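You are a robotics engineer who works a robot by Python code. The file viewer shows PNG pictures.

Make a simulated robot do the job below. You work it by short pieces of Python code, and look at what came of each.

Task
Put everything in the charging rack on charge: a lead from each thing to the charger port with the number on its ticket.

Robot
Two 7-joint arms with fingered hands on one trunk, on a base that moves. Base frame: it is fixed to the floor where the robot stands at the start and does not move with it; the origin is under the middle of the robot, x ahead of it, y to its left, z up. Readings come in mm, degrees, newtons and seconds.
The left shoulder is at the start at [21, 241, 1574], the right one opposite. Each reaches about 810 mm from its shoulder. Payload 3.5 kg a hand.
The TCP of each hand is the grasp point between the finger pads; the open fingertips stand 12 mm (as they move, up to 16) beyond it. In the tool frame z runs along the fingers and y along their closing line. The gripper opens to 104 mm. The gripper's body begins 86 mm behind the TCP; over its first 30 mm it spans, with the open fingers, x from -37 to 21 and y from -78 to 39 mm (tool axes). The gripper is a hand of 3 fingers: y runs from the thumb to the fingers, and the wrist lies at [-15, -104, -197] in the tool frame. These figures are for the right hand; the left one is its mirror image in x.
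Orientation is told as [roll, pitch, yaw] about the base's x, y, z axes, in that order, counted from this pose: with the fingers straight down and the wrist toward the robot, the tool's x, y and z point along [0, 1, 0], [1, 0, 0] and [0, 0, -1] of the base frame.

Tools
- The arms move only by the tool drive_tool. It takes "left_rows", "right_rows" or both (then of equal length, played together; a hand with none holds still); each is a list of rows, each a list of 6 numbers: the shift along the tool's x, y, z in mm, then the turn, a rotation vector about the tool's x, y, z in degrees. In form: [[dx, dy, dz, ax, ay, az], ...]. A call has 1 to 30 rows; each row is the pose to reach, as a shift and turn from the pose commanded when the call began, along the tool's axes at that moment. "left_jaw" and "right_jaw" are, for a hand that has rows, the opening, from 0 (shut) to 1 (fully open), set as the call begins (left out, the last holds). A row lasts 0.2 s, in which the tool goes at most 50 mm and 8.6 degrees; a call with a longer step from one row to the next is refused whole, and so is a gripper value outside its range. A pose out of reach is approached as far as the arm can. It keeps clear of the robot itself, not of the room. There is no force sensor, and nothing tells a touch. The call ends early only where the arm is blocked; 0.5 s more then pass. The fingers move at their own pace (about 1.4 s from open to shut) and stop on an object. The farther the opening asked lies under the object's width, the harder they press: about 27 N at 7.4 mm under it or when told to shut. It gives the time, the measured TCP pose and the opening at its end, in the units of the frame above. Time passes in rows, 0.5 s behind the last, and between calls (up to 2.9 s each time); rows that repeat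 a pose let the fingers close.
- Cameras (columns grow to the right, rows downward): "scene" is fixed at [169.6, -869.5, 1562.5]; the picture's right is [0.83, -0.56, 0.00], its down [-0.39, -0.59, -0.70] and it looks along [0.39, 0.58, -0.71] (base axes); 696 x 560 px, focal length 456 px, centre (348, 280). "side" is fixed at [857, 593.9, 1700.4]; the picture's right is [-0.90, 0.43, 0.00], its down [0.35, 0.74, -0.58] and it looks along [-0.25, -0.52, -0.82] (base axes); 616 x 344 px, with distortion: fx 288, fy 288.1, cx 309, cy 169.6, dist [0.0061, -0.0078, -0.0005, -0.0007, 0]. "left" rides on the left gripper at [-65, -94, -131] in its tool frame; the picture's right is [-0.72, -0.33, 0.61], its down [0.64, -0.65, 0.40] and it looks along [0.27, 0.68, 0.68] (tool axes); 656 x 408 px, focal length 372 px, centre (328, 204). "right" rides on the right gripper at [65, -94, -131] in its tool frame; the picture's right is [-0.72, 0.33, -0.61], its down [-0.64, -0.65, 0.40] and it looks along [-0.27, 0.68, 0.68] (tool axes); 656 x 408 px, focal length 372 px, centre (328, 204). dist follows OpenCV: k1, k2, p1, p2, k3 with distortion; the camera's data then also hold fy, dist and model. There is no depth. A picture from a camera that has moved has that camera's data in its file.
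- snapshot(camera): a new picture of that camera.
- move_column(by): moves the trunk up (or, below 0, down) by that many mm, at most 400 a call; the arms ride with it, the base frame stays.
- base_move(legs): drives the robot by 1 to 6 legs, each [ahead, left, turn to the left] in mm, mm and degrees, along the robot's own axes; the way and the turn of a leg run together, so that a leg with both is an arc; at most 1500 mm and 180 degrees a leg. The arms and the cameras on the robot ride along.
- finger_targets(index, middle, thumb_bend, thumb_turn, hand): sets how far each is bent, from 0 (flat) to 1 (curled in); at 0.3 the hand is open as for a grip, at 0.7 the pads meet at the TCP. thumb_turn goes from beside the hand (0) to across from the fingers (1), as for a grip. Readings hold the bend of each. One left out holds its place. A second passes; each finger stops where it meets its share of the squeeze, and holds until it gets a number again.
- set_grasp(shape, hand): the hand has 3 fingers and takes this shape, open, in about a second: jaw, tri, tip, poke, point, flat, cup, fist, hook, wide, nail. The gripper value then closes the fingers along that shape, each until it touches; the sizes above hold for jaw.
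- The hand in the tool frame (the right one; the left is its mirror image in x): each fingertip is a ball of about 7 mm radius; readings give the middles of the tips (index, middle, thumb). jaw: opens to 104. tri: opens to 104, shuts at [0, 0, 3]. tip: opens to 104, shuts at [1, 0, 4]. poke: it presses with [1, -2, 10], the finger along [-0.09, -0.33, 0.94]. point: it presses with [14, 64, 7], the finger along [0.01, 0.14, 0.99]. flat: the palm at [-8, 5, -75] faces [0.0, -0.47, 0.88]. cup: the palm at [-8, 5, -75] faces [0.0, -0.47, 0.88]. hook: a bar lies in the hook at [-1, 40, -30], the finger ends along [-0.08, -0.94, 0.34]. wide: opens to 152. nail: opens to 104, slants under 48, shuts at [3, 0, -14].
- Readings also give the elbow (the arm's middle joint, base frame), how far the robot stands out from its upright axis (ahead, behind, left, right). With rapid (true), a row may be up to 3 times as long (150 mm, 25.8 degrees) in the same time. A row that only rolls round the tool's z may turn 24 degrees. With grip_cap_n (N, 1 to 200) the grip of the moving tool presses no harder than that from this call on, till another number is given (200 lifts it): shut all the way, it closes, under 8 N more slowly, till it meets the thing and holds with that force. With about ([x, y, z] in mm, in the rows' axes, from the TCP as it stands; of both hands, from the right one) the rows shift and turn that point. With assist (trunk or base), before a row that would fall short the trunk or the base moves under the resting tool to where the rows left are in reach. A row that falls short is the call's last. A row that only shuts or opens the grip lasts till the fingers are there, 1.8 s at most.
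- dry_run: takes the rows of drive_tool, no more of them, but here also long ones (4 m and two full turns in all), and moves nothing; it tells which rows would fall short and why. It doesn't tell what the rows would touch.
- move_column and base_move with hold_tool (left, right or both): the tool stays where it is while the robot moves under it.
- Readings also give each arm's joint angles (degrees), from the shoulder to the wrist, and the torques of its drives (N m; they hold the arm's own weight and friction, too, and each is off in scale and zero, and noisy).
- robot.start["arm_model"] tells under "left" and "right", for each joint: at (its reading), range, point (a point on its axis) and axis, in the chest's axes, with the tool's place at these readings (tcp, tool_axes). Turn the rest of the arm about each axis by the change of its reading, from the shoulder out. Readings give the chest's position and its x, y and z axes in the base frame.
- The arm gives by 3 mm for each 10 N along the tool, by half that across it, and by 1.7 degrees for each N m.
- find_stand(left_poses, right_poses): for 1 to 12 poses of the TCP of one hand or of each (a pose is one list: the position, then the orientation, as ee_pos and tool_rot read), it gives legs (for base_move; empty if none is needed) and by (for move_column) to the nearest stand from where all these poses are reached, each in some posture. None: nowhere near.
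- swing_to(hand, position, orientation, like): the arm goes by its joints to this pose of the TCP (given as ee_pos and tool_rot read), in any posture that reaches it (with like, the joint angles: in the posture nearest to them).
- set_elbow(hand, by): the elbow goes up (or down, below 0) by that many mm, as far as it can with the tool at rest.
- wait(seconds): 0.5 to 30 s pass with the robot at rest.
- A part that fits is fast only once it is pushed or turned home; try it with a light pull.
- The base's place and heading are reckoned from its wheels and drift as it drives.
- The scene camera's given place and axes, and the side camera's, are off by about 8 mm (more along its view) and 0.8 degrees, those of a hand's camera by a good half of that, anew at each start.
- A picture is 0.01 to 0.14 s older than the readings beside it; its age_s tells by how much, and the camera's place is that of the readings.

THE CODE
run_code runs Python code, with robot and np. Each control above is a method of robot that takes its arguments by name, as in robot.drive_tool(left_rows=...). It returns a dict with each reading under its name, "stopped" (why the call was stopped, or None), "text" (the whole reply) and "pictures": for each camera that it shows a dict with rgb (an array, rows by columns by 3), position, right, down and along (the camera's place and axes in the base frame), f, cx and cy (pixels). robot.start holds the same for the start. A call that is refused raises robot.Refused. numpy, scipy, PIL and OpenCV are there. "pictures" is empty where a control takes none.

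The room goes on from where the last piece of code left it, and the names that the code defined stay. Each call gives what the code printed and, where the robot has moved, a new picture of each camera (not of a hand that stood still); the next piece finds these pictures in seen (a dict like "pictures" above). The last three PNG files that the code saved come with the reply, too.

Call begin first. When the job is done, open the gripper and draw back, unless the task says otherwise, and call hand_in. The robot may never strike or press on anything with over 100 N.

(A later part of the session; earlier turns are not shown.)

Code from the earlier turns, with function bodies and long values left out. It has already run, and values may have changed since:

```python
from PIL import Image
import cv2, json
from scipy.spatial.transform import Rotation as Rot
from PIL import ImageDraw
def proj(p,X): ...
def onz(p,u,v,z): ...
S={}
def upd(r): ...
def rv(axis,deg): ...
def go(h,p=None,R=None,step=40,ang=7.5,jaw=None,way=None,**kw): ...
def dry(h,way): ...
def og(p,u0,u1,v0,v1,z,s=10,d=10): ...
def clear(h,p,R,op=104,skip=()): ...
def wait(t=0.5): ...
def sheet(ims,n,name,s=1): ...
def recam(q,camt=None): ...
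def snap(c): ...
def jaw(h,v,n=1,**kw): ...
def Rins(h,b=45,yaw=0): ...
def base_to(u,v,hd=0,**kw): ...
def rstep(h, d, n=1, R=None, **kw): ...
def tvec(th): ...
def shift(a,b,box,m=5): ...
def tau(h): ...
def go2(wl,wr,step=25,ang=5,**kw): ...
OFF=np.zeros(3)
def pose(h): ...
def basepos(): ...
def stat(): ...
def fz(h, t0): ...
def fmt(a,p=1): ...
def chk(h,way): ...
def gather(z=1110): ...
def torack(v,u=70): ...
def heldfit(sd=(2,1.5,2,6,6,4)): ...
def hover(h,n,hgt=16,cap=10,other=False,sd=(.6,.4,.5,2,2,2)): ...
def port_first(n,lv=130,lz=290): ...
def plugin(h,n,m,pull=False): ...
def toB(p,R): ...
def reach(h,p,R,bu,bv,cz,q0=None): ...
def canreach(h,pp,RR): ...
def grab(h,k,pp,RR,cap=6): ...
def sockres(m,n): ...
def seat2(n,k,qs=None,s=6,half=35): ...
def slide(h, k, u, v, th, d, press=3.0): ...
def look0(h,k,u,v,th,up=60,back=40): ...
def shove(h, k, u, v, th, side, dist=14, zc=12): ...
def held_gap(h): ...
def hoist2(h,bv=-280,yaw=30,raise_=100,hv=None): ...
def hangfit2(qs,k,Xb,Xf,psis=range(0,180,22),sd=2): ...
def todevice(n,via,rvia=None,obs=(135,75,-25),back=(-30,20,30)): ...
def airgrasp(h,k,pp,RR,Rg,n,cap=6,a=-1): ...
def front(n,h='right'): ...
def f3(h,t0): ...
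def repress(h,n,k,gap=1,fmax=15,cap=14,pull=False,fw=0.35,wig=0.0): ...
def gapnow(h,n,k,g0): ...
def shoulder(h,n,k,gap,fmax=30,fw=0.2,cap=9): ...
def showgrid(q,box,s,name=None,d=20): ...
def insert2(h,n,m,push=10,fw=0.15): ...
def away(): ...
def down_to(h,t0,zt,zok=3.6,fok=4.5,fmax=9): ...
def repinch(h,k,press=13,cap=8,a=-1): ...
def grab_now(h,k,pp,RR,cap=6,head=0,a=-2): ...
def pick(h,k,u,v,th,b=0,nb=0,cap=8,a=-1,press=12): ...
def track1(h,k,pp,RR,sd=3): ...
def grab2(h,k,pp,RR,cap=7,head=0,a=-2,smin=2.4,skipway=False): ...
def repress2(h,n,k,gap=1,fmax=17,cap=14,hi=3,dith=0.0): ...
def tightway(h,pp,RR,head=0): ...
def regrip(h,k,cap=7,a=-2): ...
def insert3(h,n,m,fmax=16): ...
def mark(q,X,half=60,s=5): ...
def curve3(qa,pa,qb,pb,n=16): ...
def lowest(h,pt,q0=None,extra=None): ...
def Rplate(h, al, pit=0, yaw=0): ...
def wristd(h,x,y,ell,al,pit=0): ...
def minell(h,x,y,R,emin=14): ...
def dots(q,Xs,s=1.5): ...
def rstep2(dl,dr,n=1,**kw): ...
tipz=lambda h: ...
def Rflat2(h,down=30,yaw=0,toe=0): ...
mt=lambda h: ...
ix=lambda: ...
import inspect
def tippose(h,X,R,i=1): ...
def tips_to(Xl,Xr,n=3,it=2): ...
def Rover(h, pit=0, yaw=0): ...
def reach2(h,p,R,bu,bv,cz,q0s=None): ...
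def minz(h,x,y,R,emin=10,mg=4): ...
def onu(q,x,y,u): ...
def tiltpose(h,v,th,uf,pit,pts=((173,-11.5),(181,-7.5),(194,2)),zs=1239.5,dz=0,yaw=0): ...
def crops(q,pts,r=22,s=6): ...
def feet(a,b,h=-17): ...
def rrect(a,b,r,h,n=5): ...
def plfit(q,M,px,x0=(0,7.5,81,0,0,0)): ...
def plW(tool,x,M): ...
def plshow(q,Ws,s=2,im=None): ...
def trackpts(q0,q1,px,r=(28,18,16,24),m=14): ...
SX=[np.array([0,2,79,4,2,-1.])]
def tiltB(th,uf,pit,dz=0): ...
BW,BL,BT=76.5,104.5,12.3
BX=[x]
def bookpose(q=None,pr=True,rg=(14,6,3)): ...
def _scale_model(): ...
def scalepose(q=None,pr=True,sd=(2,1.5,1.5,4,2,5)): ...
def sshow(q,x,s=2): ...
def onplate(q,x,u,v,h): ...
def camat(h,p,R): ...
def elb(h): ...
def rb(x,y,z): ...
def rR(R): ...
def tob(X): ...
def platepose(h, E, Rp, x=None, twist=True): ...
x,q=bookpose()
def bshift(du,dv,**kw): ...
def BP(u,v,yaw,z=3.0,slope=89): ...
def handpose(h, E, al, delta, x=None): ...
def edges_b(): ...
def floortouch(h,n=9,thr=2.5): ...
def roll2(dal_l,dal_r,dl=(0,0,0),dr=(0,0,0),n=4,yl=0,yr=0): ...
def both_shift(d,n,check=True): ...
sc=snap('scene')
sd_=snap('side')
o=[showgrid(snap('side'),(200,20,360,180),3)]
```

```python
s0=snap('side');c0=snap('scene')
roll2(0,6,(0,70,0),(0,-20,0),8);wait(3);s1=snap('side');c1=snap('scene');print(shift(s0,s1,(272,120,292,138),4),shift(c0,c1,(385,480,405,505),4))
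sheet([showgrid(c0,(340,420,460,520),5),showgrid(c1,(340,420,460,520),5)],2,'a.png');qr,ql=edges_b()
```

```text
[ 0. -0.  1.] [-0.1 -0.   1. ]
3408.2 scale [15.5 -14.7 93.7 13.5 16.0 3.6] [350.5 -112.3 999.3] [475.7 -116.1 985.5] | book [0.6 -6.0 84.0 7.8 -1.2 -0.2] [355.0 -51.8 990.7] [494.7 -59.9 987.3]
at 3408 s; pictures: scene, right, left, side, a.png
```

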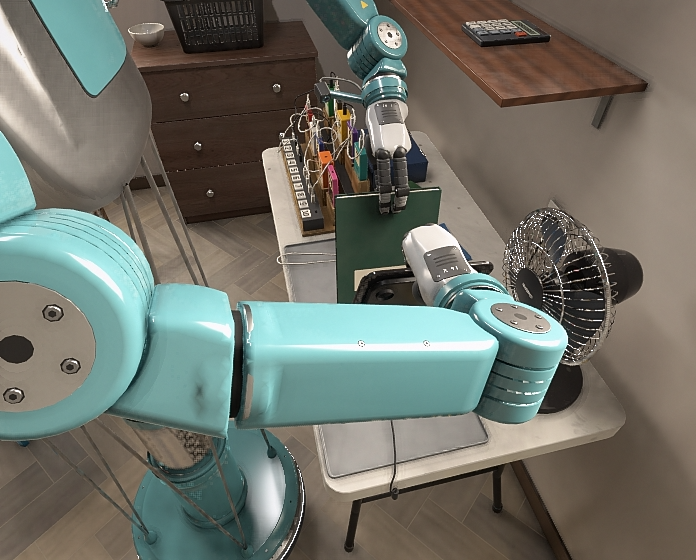

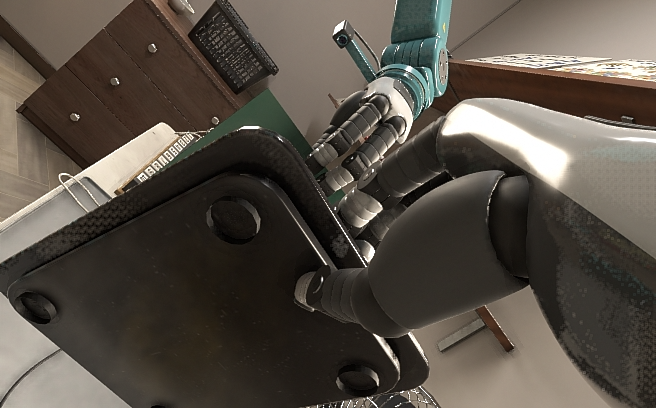

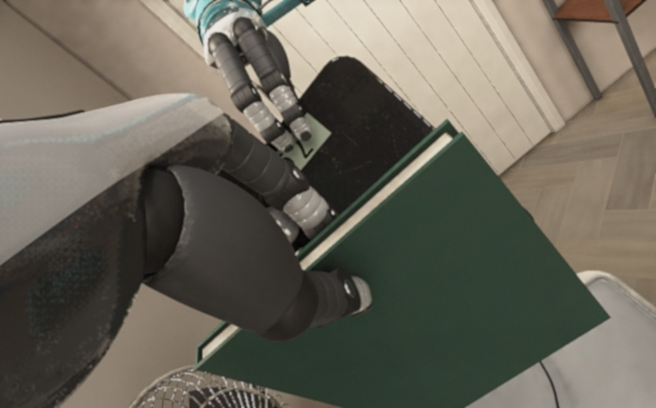

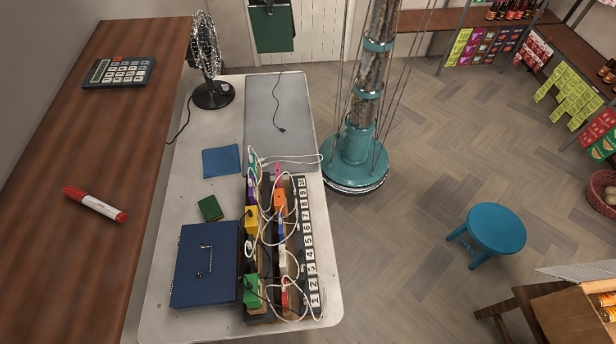

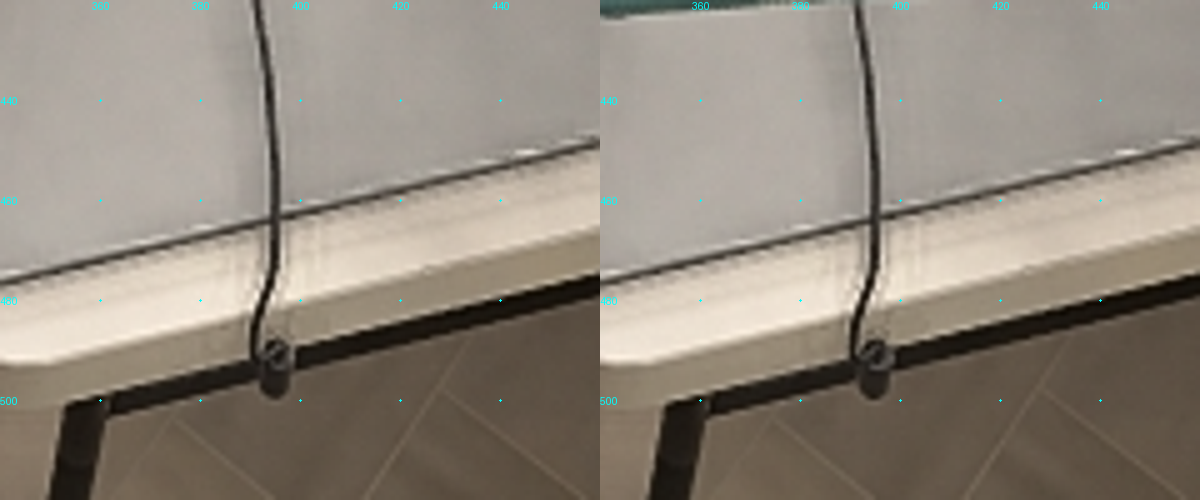

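```python
b=basepos()[0]
wl=[([b[0]+425,b[1]+60,1300],Rover('left',76,-90)),([b[0]+430,b[1]+150,1450],Rover('left',76,-85))]
wr=[([b[0]+425,b[1]-170,1300],rv([1,0,0],0)@pose('right')[1]),([b[0]+430,b[1]-170,1450],rv([0,1,0],0)@pose('right')[1])]
chk('left',wl);chk('right',wr);go2(wl,wr,step=18,ang=4)
base_to(203,198);stat();qr,ql=edges_b();print(S['trunk travel left (down, up)'])
```

```text
base [200.6 188.3] -0.3 chest [ 201.6  188.6 1651.3] t 3415.8
left [ 634.5  339.7 1449.3] rpy [ -0. -14. -85.] open 4.4 q [ 112   50 -128   99  -24   40  103] elb [ 425.  644. 1718.]
right [ 632.8   21.  1451.3] rpy [-11. -31.  91.] open 6.6 q [ 28  37 -11 100 103 -79 -64] elb [ 362. -224. 1450.]
3415.8 scale [21.3 -20.0 94.3 15.6 20.5 -10.1] [353.8 -119.2 1258.7] [476.3 -92.0 1247.8] | book [-0.2 -3.4 84.2 5.8 -1.6 -3.0] [362.6 112.7 1266.1] [501.1 131.7 1260.4]
[-746.0, 8.0]
at 3416 s; pictures: scene, right, left, side
```

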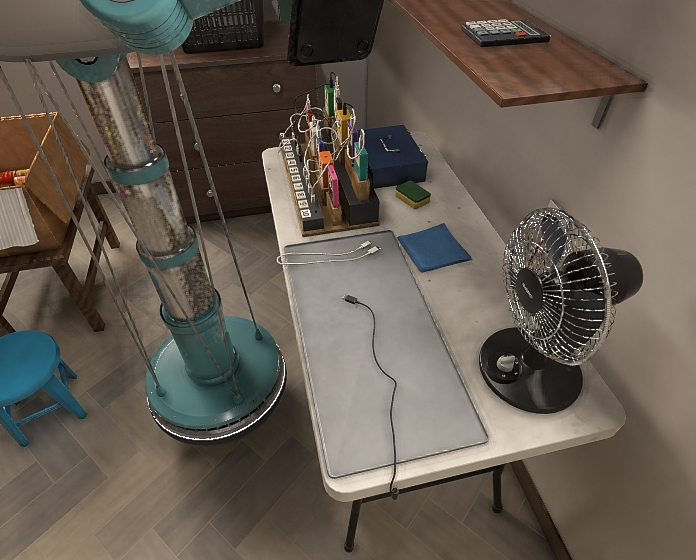

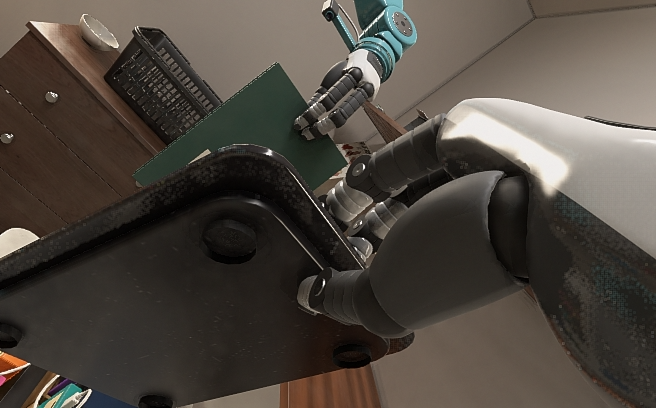

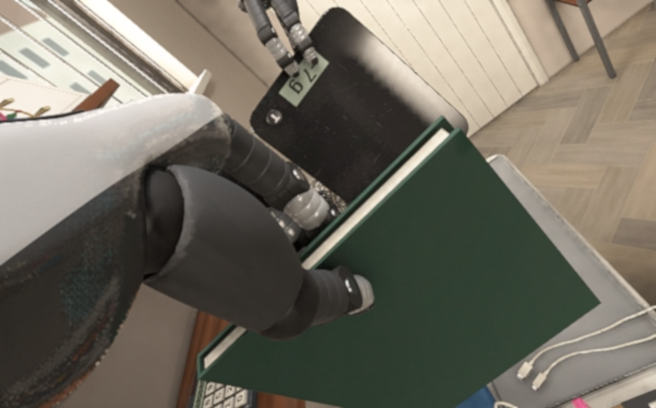

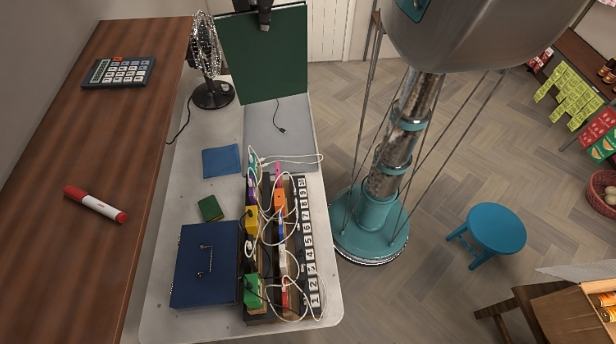

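```python
p0,R0h=pose('right');x=SX[0].copy();Rl=Rot.from_rotvec(np.radians(x[3:])).as_matrix();E_l=x[:3]+Rl@[0,0,109.5]
Rp=R0h@Rl;ax=Rp[:,0];yw=np.degrees(np.arctan2(ax[1],ax[0]))-90;print('plate yaw',yw)
R1=rv([0,0,1],-yw+3)@R0h;P1=np.array([945,19,1264.])-R1@E_l
w=[(p0+[60,0,14],rv([0,0,1],-yw/2)@R0h),(P1-[90,0,-4],R1),(P1,R1)]
print(P1,[clear('right',p,R,60,skip=('shelf',)) for p,R in w]);chk('right',w)
go('right',way=w,step=16,ang=5);x,q=scalepose();sshow(q,x).save('a.png')
```

```text
plate yaw -257.7649186604215
[ 883.3   11.1 1462.1] [(1.2, 'shelf2'), (63.8, 'shelf2'), (11.4, 'shelf2')]
Traceback (most recent call last):
  File "code407", line 5, in <module>
    print(P1,[clear('right',p,R,60,skip=('shelf',)) for p,R in w]);chk('right',w)
                                                                   ~~~^^^^^^^^^^^
  File "code87", line 4, in chk
    if 'every row is in reach' not in t: raise Exception(t.split('\n')[0])
                                         ^^^^^^^^^^^^^^^^^^^^^^^^^^^^^^^^^
Exception: right hand would fall short: row 1, 2, 3 (row 1: joint 6 at its end (1 is at the shoulder); short by 38.0 mm and 80.0 degrees; another posture of the arm reaches the last pose; with assist the robot looks for a place from which the rows are in reach)
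at 3416 s; pictures: scene, side
```

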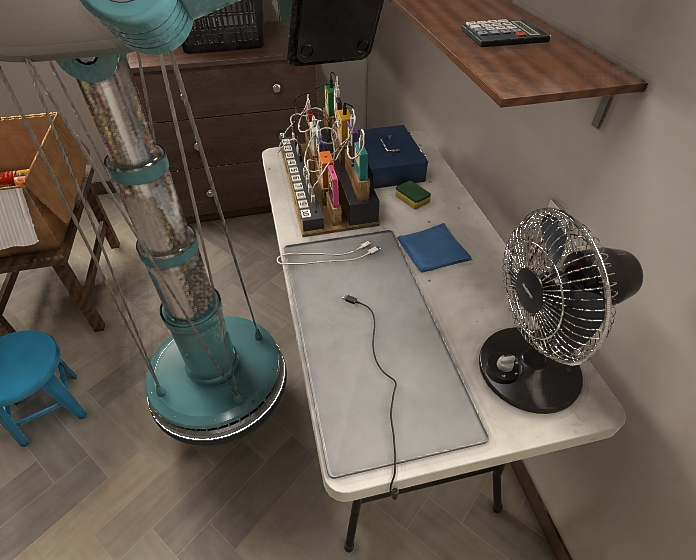

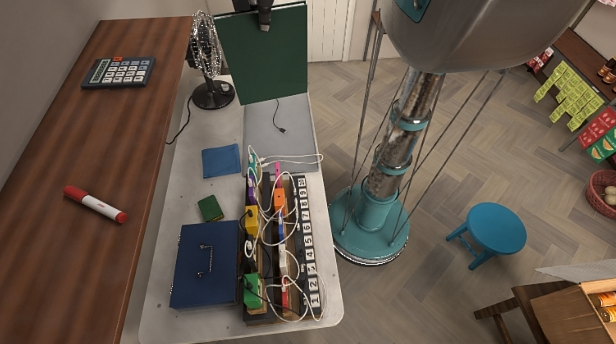

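```python
yw=96
R1=rv([0,0,1],-yw)@R0h;P1=np.array([922,19,1262.])-R1@E_l
w=[(p0+[60,0,12],rv([0,0,1],-yw/2)@R0h),(P1-[90,0,-4],R1),(P1,R1)]
print(P1,[clear('right',p,R,60,skip=('shelf',)) for p,R in w]);chk('right',w)
go('right',way=w,step=16,ang=5);x,q=scalepose();sshow(q,x).save('a.png')
```

```text
[ 860.8    7.7 1460.1] [(140.3, 'shelf2'), (79.4, 'shelf2'), (18.2, 'shelf2')]
3421.5 scale [20.7 -14.6 93.2 13.6 18.8 6.6] piv [-5.6 -4.6 16.8] 17.9 edge [943 81 1277] [924 -42 1255] slope 69.6 op 6.5
at 3422 s; pictures: scene, right, side, a.png
```

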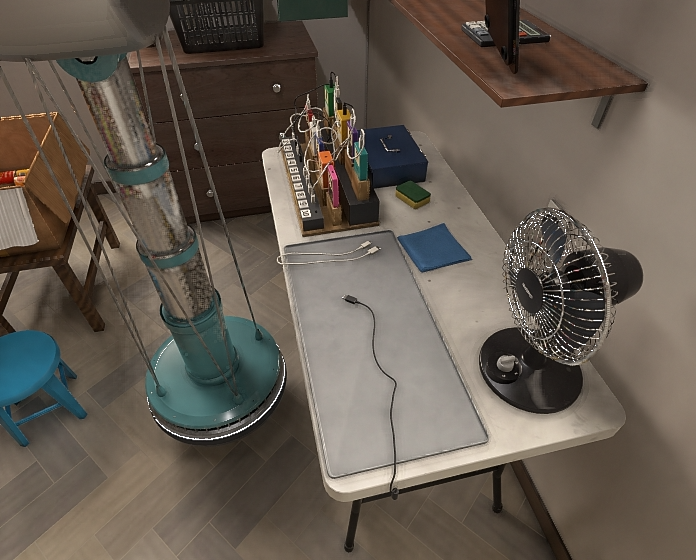

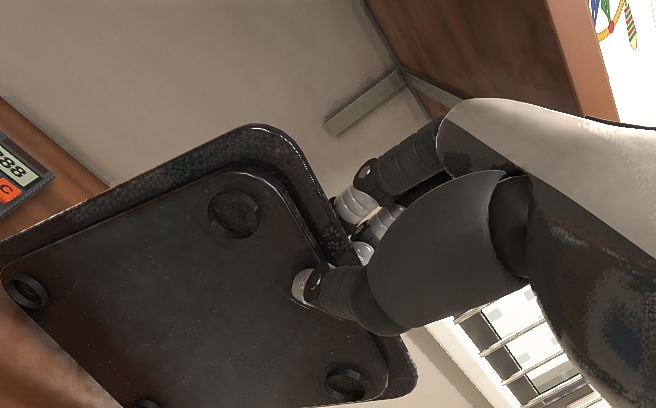

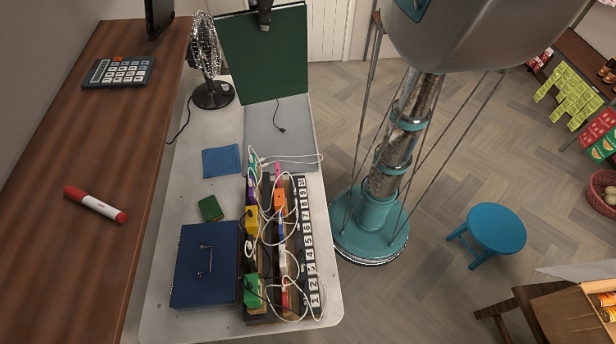

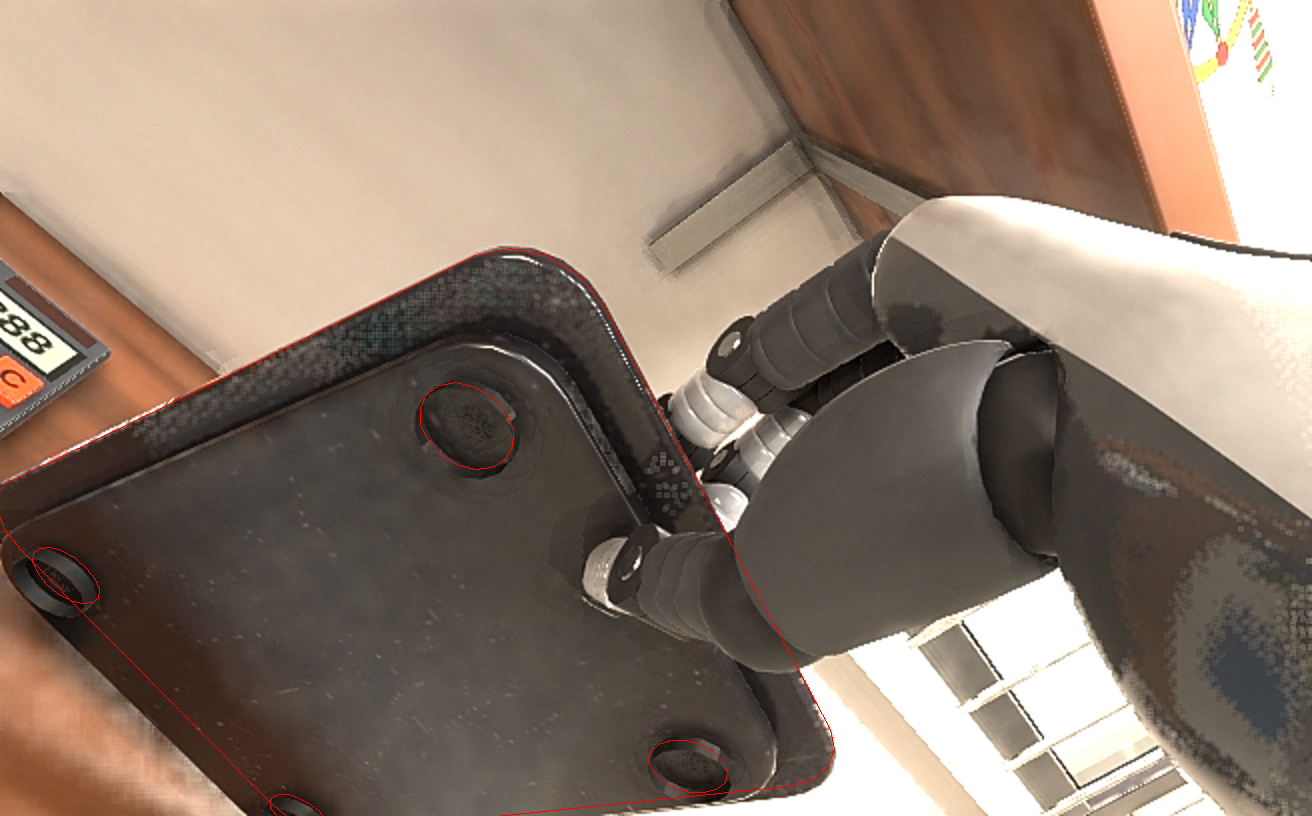

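```python
def tilt2(h,x,th,uf,vf,delta,yaw=0,dz=0,zs=1240.5):
    # plate resting on its far end; (uf,vf): middle of the far edge
    x=np.array(x,float);pv=np.array([0,-6.,-88.]);piv=x[:3]+Rot.from_rotvec(np.radians(x[3:])).apply(pv)
    Rl=Rot.from_rotvec(np.radians([0,x[4],0])).as_matrix();Rl=Rot.from_rotvec(np.radians([delta,0,0])).as_matrix()@Rl;t=piv-Rl@pv
    Rp=Rover(h,th,yaw);pts=np.array([[0,-16.3,85],[0,-12.5,99],[0,-5.5,109.5]]) if h=='right' else np.array([[0,-BT,BL]]);hl=109.5 if h=='right' else BL
    zE=zs+dz-min(((pts-[0,0,hl])@Rp.T)[:,2]);R=Rp@Rl.T
    return np.array([uf,vf,zE])-R@(t+Rl@[0,0,hl]),R
XS=SX[0].copy()
w=[tilt2('right',XS,68,935,19,13.5,dz=8),tilt2('right',XS,66,948,19,13.5,dz=4)]
print([(fmt(p),clear('right',p,R,60,skip=('shelf',))) for p,R in w]);chk('right',w);go('right',way=w,step=8,ang=3);x,q=scalepose();t0=tau('right')
for i in range(7):
    rstep('right',[0,0,-2.5]);f=fz('right',t0);print(round(pose('right')[0][2],1),round(f,1),end='; ')
    if f>2.5: break
x,q=scalepose();sshow(q,x).save('a.png')
```

```text
[('[851.8 30.1 1438.2]', (43.3, 'shelf2')), ('[858.3 30.1 1431.4]', (48.1, 'shelf2'))]
3423.3 scale [22.7 -16.8 92.5 14.7 20.4 3.9] piv [-5.8 -4.9 17.3] 18.3 edge [946 89 1248] [943 -37 1243] slope 66.9 op 6.7
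1432.5 2.8; 3423.9 scale [22.1 -16.5 92.5 14.6 20.1 3.8] piv [-5.9 -4.7 17.0] 18.5 edge [944 88 1249] [942 -38 1244] slope 66.8 op 6.7
at 3424 s; pictures: scene, right, side, a.png
```

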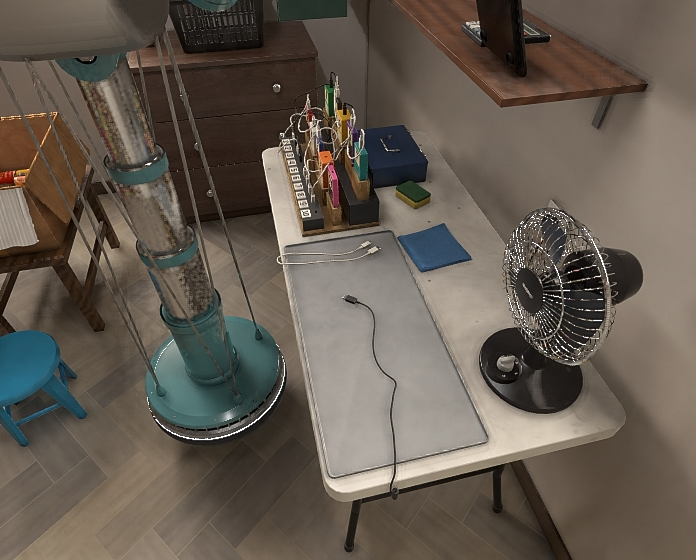

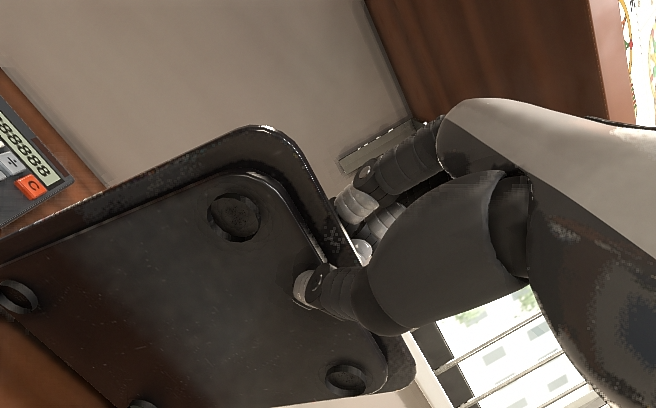

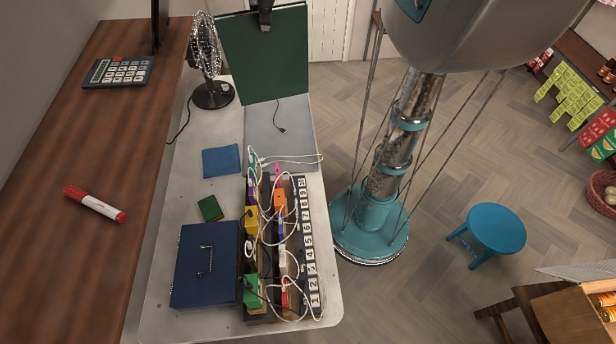

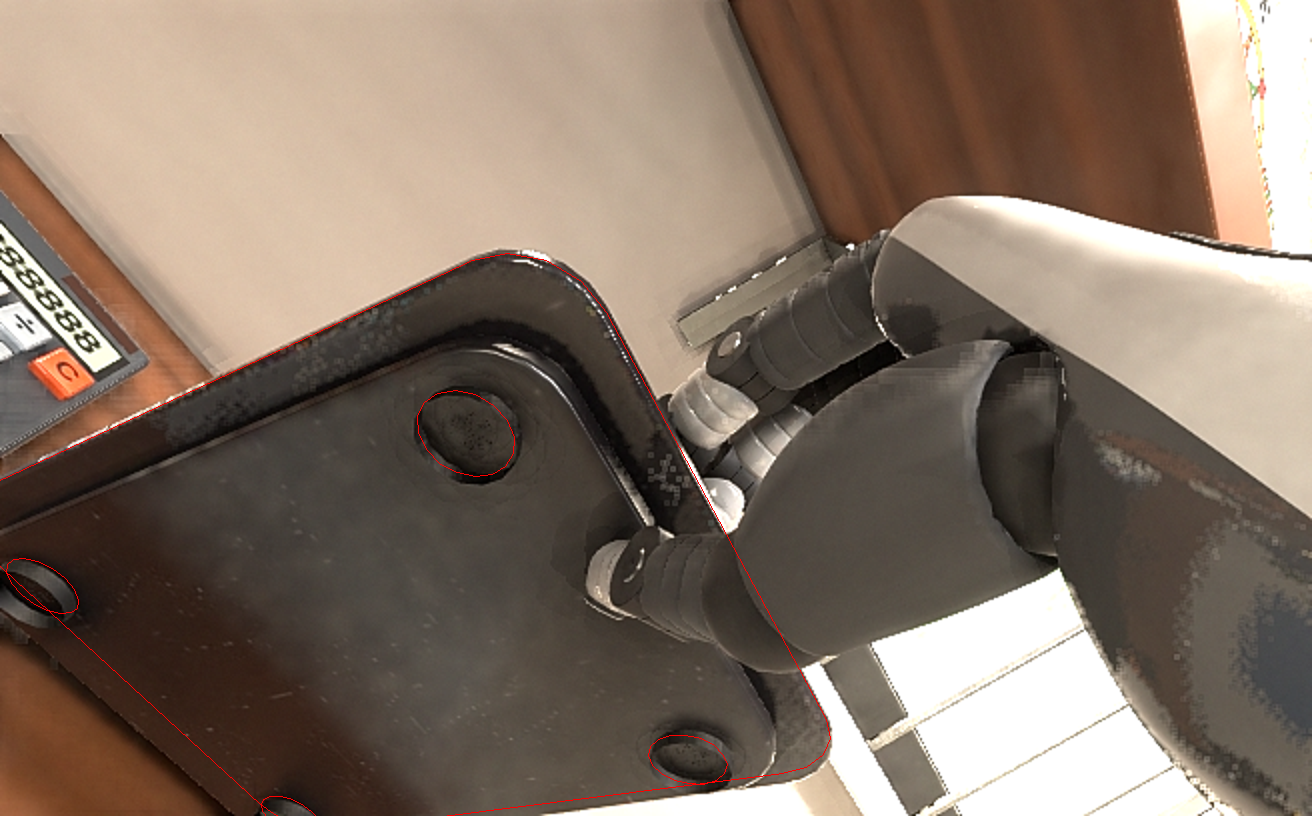

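```python
XS=SX[0].copy()
w=[tilt2('right',XS,th,uf,23,dl) for th,uf,dl in[(62,948,13),(55,955,12),(45,972,10.5),(35,992,9)]]
print([(fmt(p),clear('right',p,R,60,skip=('shelf',))[0]) for p,R in w]);chk('right',w);go('right',way=w,step=8,ang=3);x,q=scalepose()
upd(robot.move_column(by=-180,hold_tool='both'));x,q=scalepose();stat();sshow(q,x).save('a.png')
```

```text
[('[845.6 34.7 1420.9]', 68.5), ('[831.8 34.7 1407.8]', 96.8), ('[822.4 34.7 1384.9]', 127.1), ('[820.4 34.7 1357.6]', 157.4)]
3426.8 scale [19.7 -8.7 93.4 9.2 18.8 2.1] piv [-6.4 -3.9 16.5] 25.8 edge [995 82 1245] [992 -44 1245] slope 34.7 op 7.1
3430.1 scale [20.5 -8.7 93.3 9.4 19.3 1.8] piv [-6.4 -3.6 16.7] 25.9 edge [995 82 1244] [993 -44 1244] slope 35.1 op 7.0
base [200.6 188.3] -0.3 chest [ 207.3  190.4 1471.9] t 3430.1
left [ 635.4  341.  1449.6] rpy [  0. -14. -85.] open 4.1 q [ 134   48 -124   94  -20   58  118] elb [ 398.  637. 1609.]
right [ 823.1   32.8 1356.2] rpy [-25. -64.   6.] open 7.0 q [ 38  15 -43  99 -53 -61  57] elb [ 422. -112. 1249.]
at 3430 s; pictures: scene, right, side, a.png
```

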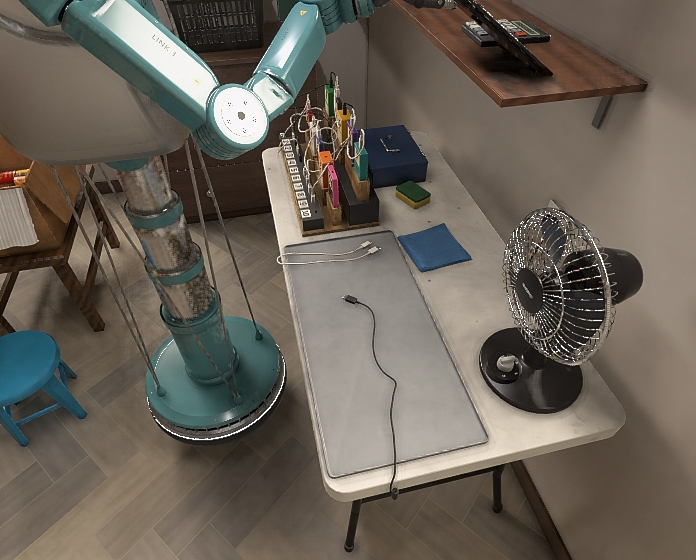

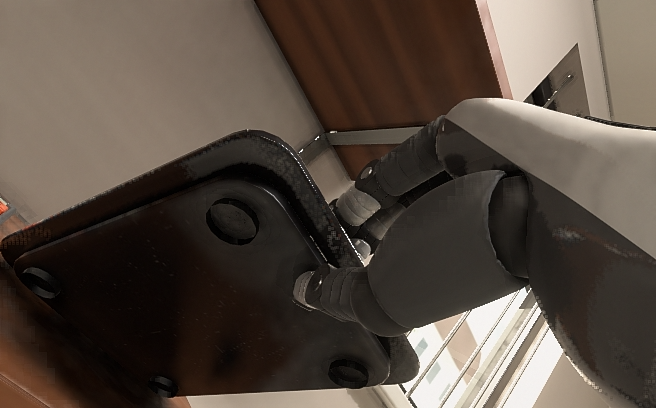

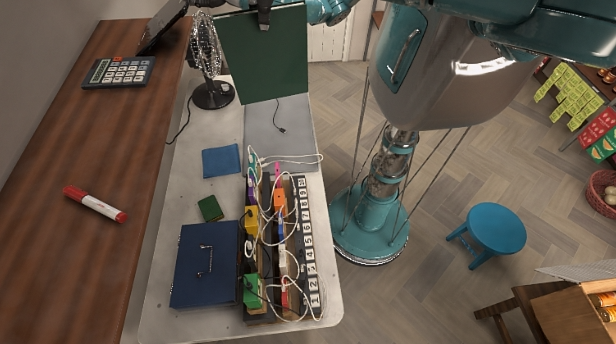

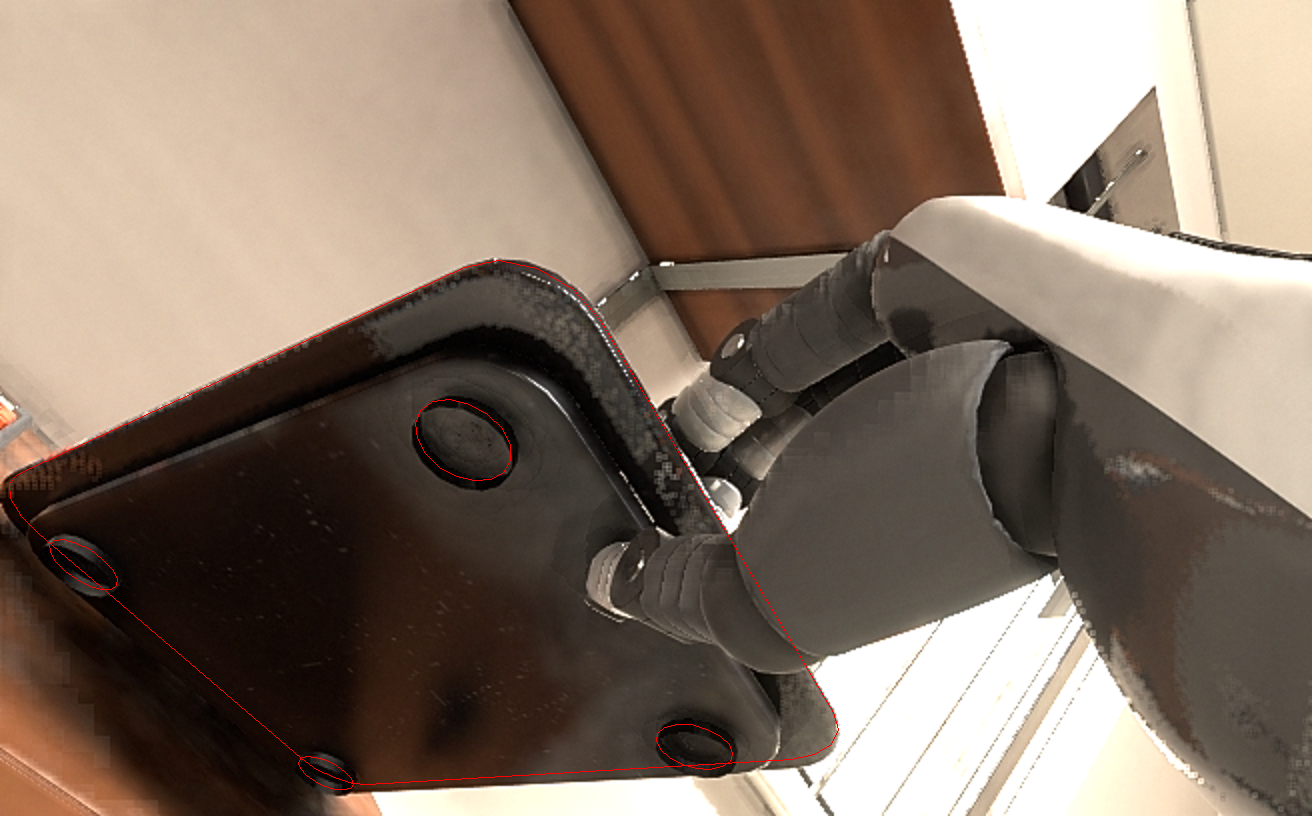

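```python
print(onz(q,1,371,1239.5),onz(q,54,407,1239.5),onz(q,189,403,1239.5))
showgrid(q,(0,300,220,408),5,'a.png')
```

```text
[ 873.5   73.5 1239.5] [ 873.2   47.1 1239.5] [1031.6 -116.2 1239.5]
at 3430 s; pictures: a.png
```

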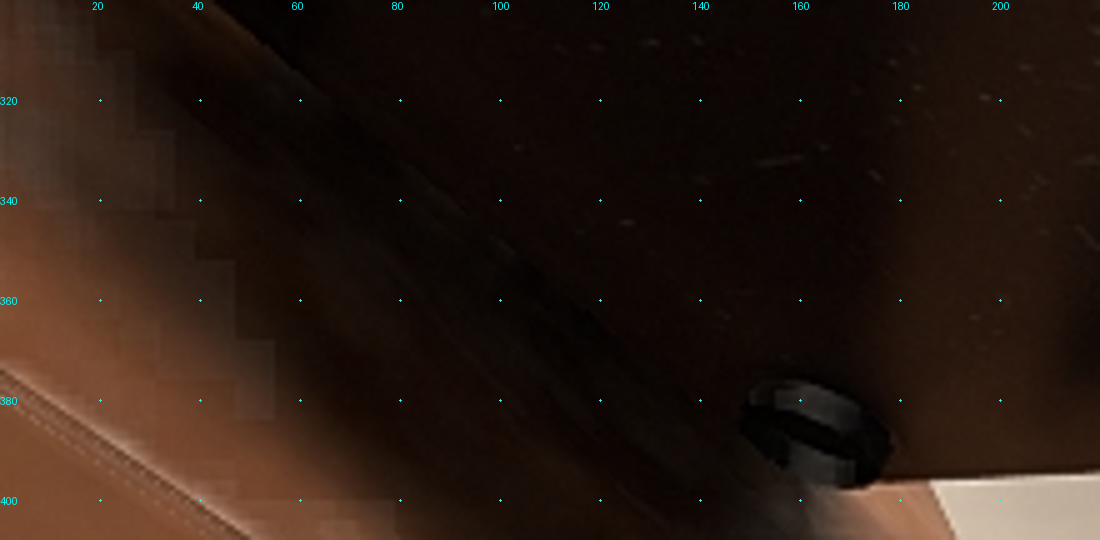

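```python
sd_=snap('side');sc=snap('scene')
W_=plW(q['tool'],x,rrect(109.5,83.5,20,-1))
def proj2(p,X):
    X=np.asarray(X,float);d=X-p['position'];c=np.stack([d@p['right'],d@p['down'],d@p['along']],-1)
    if 'dist' not in p: return proj(p,X)
    return cv2.projectPoints(c.reshape(-1,1,3),np.zeros(3),np.zeros(3),np.array([[p['f'],0,p['cx']],[0,p['fy'],p['cy']],[0,0,1.]]),np.array(p['dist'],float))[0][:,0]
def ovl(p,Ws,box,s):
    im=showgrid(p,box,s);dr=ImageDraw.Draw(im)
    for W_,c in zip(Ws,[(255,0,0),(0,255,0),(255,255,0),(255,0,255)]):
        u=(proj2(p,W_)+.5-box[:2])*s;dr.line([tuple(a) for a in u]+[tuple(u[0])],fill=c)
    return im
SH=np.array([[862,-90,1239.5],[1128,-90,1239.5],[1128,300,1239.5],[862,300,1239.5]])
sheet([ovl(sd_,[W_,SH],(80,0,230,100),5),ovl(sc,[W_,SH],(440,0,660,120),3.4)],2,'a.png')
```

```text
at 3430 s; pictures: a.png
```

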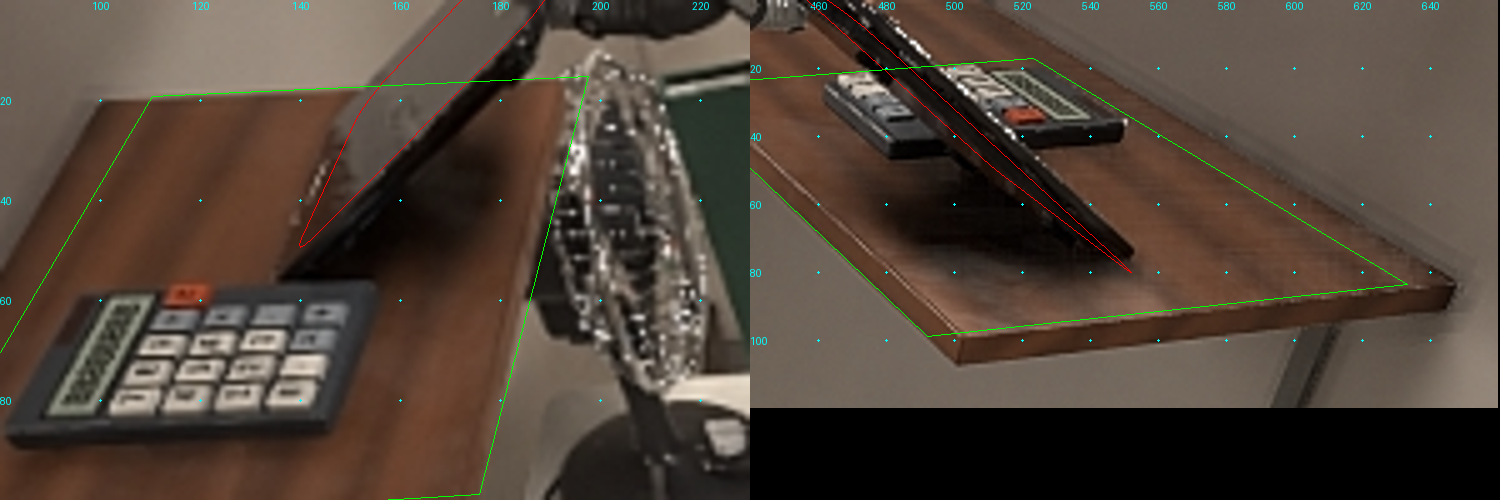

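```python
OFF=OFF+np.array([-9,23,0.]);XS=SX[0].copy();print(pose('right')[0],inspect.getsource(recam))
w=[tilt2('right',XS,th,uf,vf,dl) for th,uf,vf,dl in[(30,992,36,8),(22,1012,26,6),(14,1032,20,4),(6,1046,19,2),(1,1049,19,0)]]
print([(fmt(p),clear('right',p,R,60,skip=('shelf',))[0]) for p,R in w]);chk('right',w);go('right',way=w,step=7,ang=3);wait(.5);x,q=scalepose();sshow(q,x).save('a.png')
```

```text
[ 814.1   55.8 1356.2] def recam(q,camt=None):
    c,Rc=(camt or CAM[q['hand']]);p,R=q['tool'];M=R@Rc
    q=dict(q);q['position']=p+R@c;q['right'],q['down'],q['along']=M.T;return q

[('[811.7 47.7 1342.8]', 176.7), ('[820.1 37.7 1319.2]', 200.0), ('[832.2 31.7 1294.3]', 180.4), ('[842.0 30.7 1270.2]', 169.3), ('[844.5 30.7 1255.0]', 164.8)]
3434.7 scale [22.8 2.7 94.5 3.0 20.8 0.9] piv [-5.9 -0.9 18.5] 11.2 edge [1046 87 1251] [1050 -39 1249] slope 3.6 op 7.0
at 3435 s; pictures: scene, right, side, a.png
```

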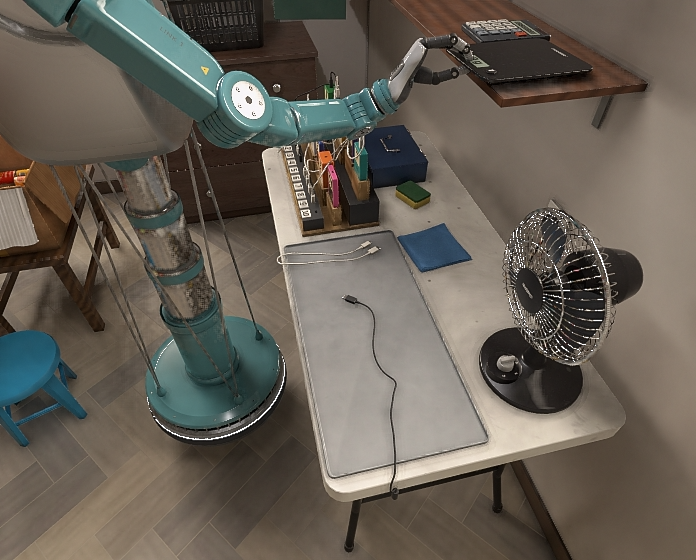

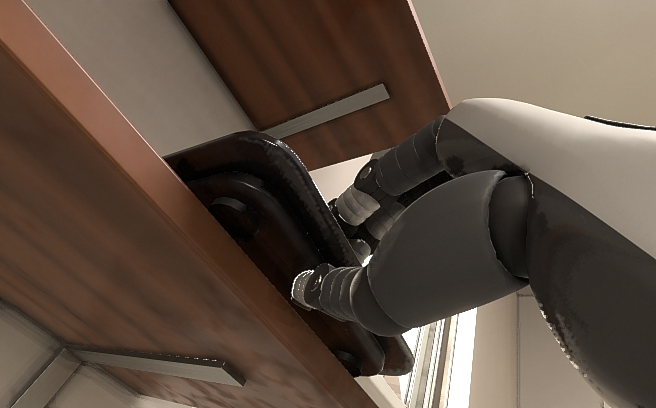

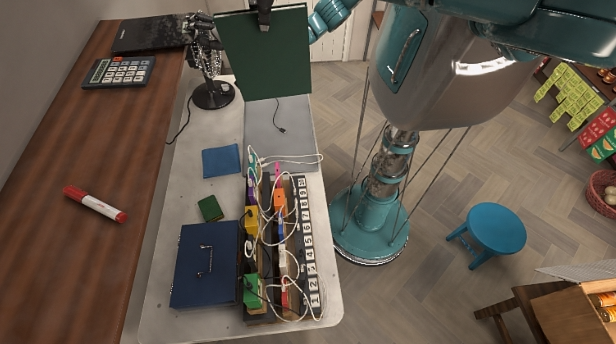

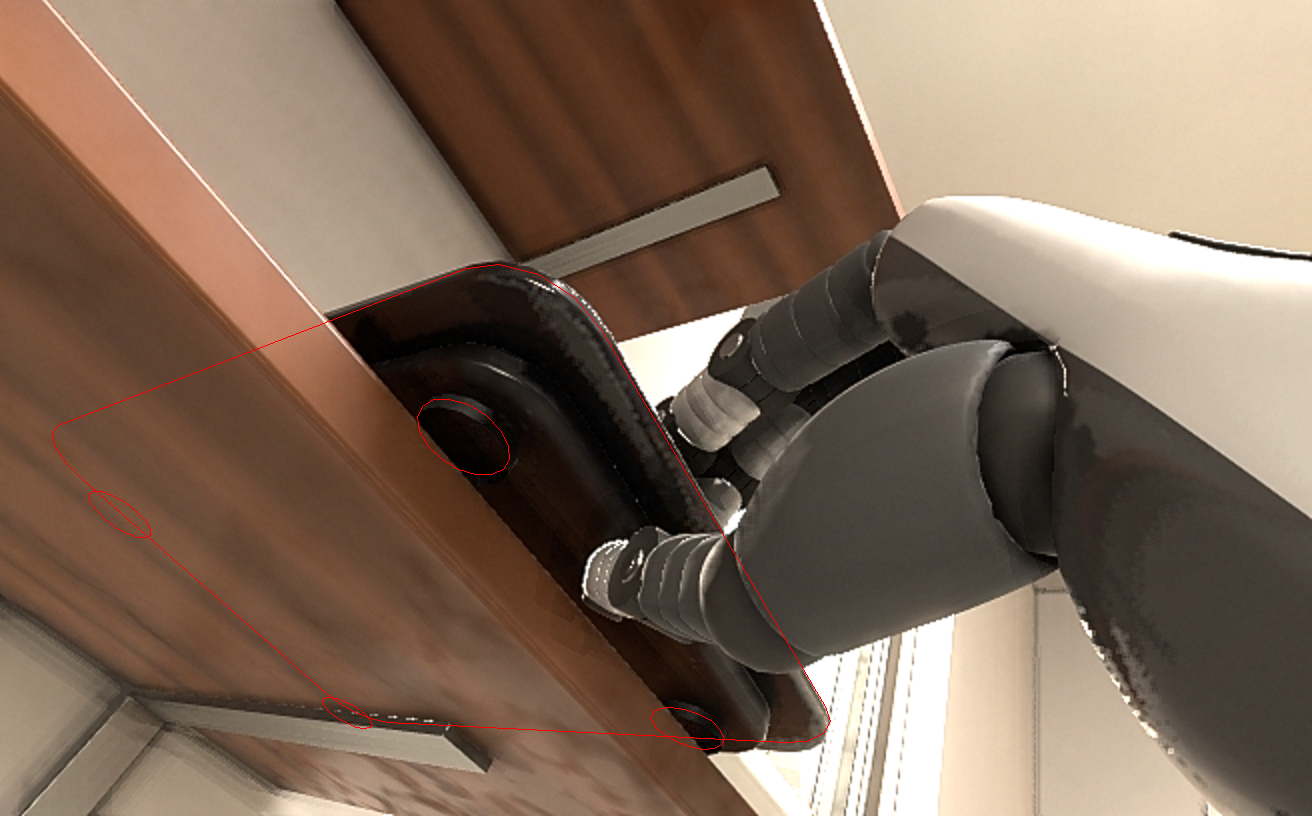

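```python
rstep('right',[4,0,0],2);rstep('right',[0,0,-5.5],3);wait(.5);jaw('right',0.38,n=5);rstep('right',[-45,0,0],4)
go('right',way=[([770,10,1290],Rover('right',15,20)),([750,-40,1380],Rover('right',25,55)),([760,-100,1420],Rins('right',25))],step=20,ang=6);wait(.5)
qr=snap('right');og(qr,780,1150,-130,200,1259,2.2,20).save('a.png');x,q=bookpose()
```

```text
go err right 134.1 81.8
3444.4 book [2.6 -1.6 84.3 4.9 -1.0 0.1] 0.02 87 edge [698 333 1262] [559 322 1265] slope 80.9 op 4.4
at 3444 s; pictures: scene, right, side, a.png
```

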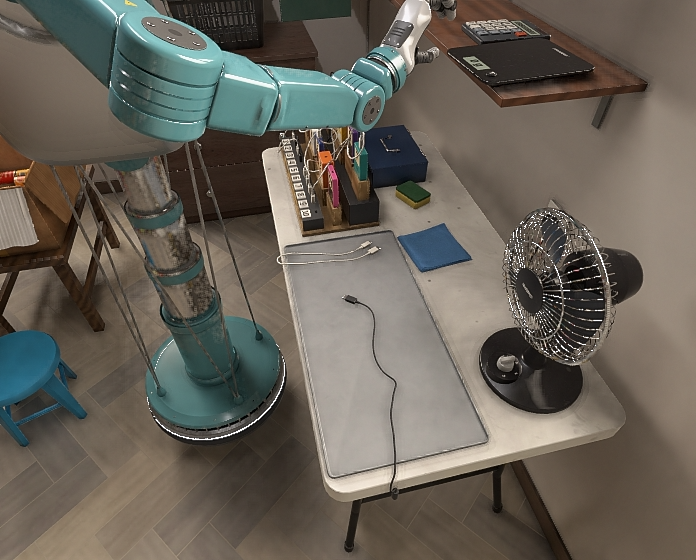

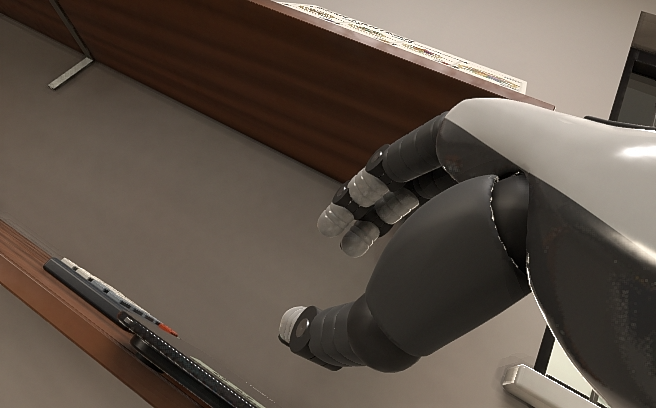

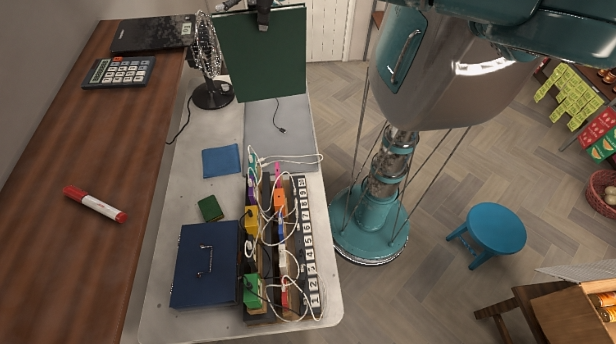

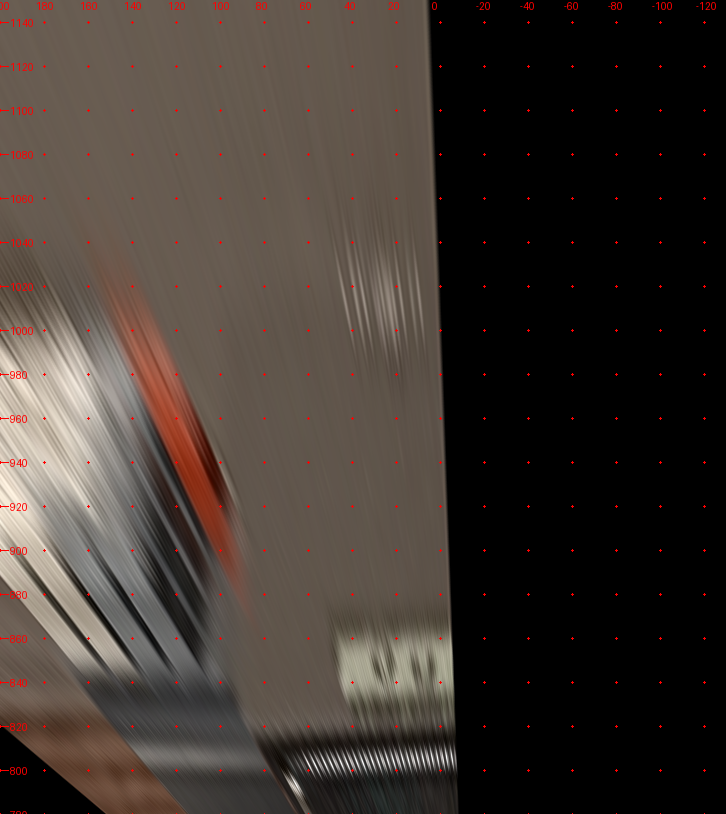

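```python
stat()
XB=BX[0].copy();eB=tvec(-9);FE=lambda u:351.5+(u-1106)*np.tan(np.radians(-9))
w0=[(pose('left')[0]+[60,20,-4],Rover('left',74,-45)),tilt2('left',XB,72,860,FE(860),4,-9,dz=14),tilt2('left',XB,62,950,FE(950),4,-9,dz=10)]
w1=[tilt2('left',XB,th,uf,FE(uf),dl,-9,dz=dz) for th,uf,dl,dz in[(58,960,4,1),(45,975,4,0),(30,998,3,0),(15,1020,2,0),(5,1030,1,0),(0.5,1031,0,0)]]
print([(fmt(p),clear('left',p,R,60,skip=('shelf',))[0]) for p,R in w0+w1]);print(dry('left',w0+w1).split('\n')[0])
```

```text
base [191.6 211.3] -0.3 chest [ 196.1  213.4 1471.1] t 3444.4
left [ 625.4  362.8 1448.8] rpy [ -0. -14. -85.] open 4.4 q [ 134   48 -124   94  -20   58  118] elb [ 390.  662. 1609.]
right [ 765.    -8.2 1322.5] rpy [ -3. -71.  35.] open 42.5 q [  62   61  -88   96 -100  -39  173] elb [ 369. -278. 1390.]
[('[685.4 382.8 1444.8]', 139.8), ('[796.5 396.4 1435.9]', 65.7), ('[857.0 386.8 1420.1]', 58.1), ('[855.9 387.0 1405.0]', 75.4), ('[838.7 389.7 1378.6]', 119.1), ('[833.2 390.6 1340.5]', 172.8), ('[837.9 389.8 1295.6]', 221.3), ('[843.3 389.0 1263.3]', 156.4), ('[844.0 388.8 1248.5]', 127.8)]
left hand would fall short: row 2, 3, 4, 5, 6 (row 2: joint 5, 7 at its end (1 is at the shoulder); short by 28.0 mm and 9.0 degrees; another posture of the arm reaches the last pose; with assist the robot looks for a place from which the rows are in reach)
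at 3444 s; pictures: scene, side
```

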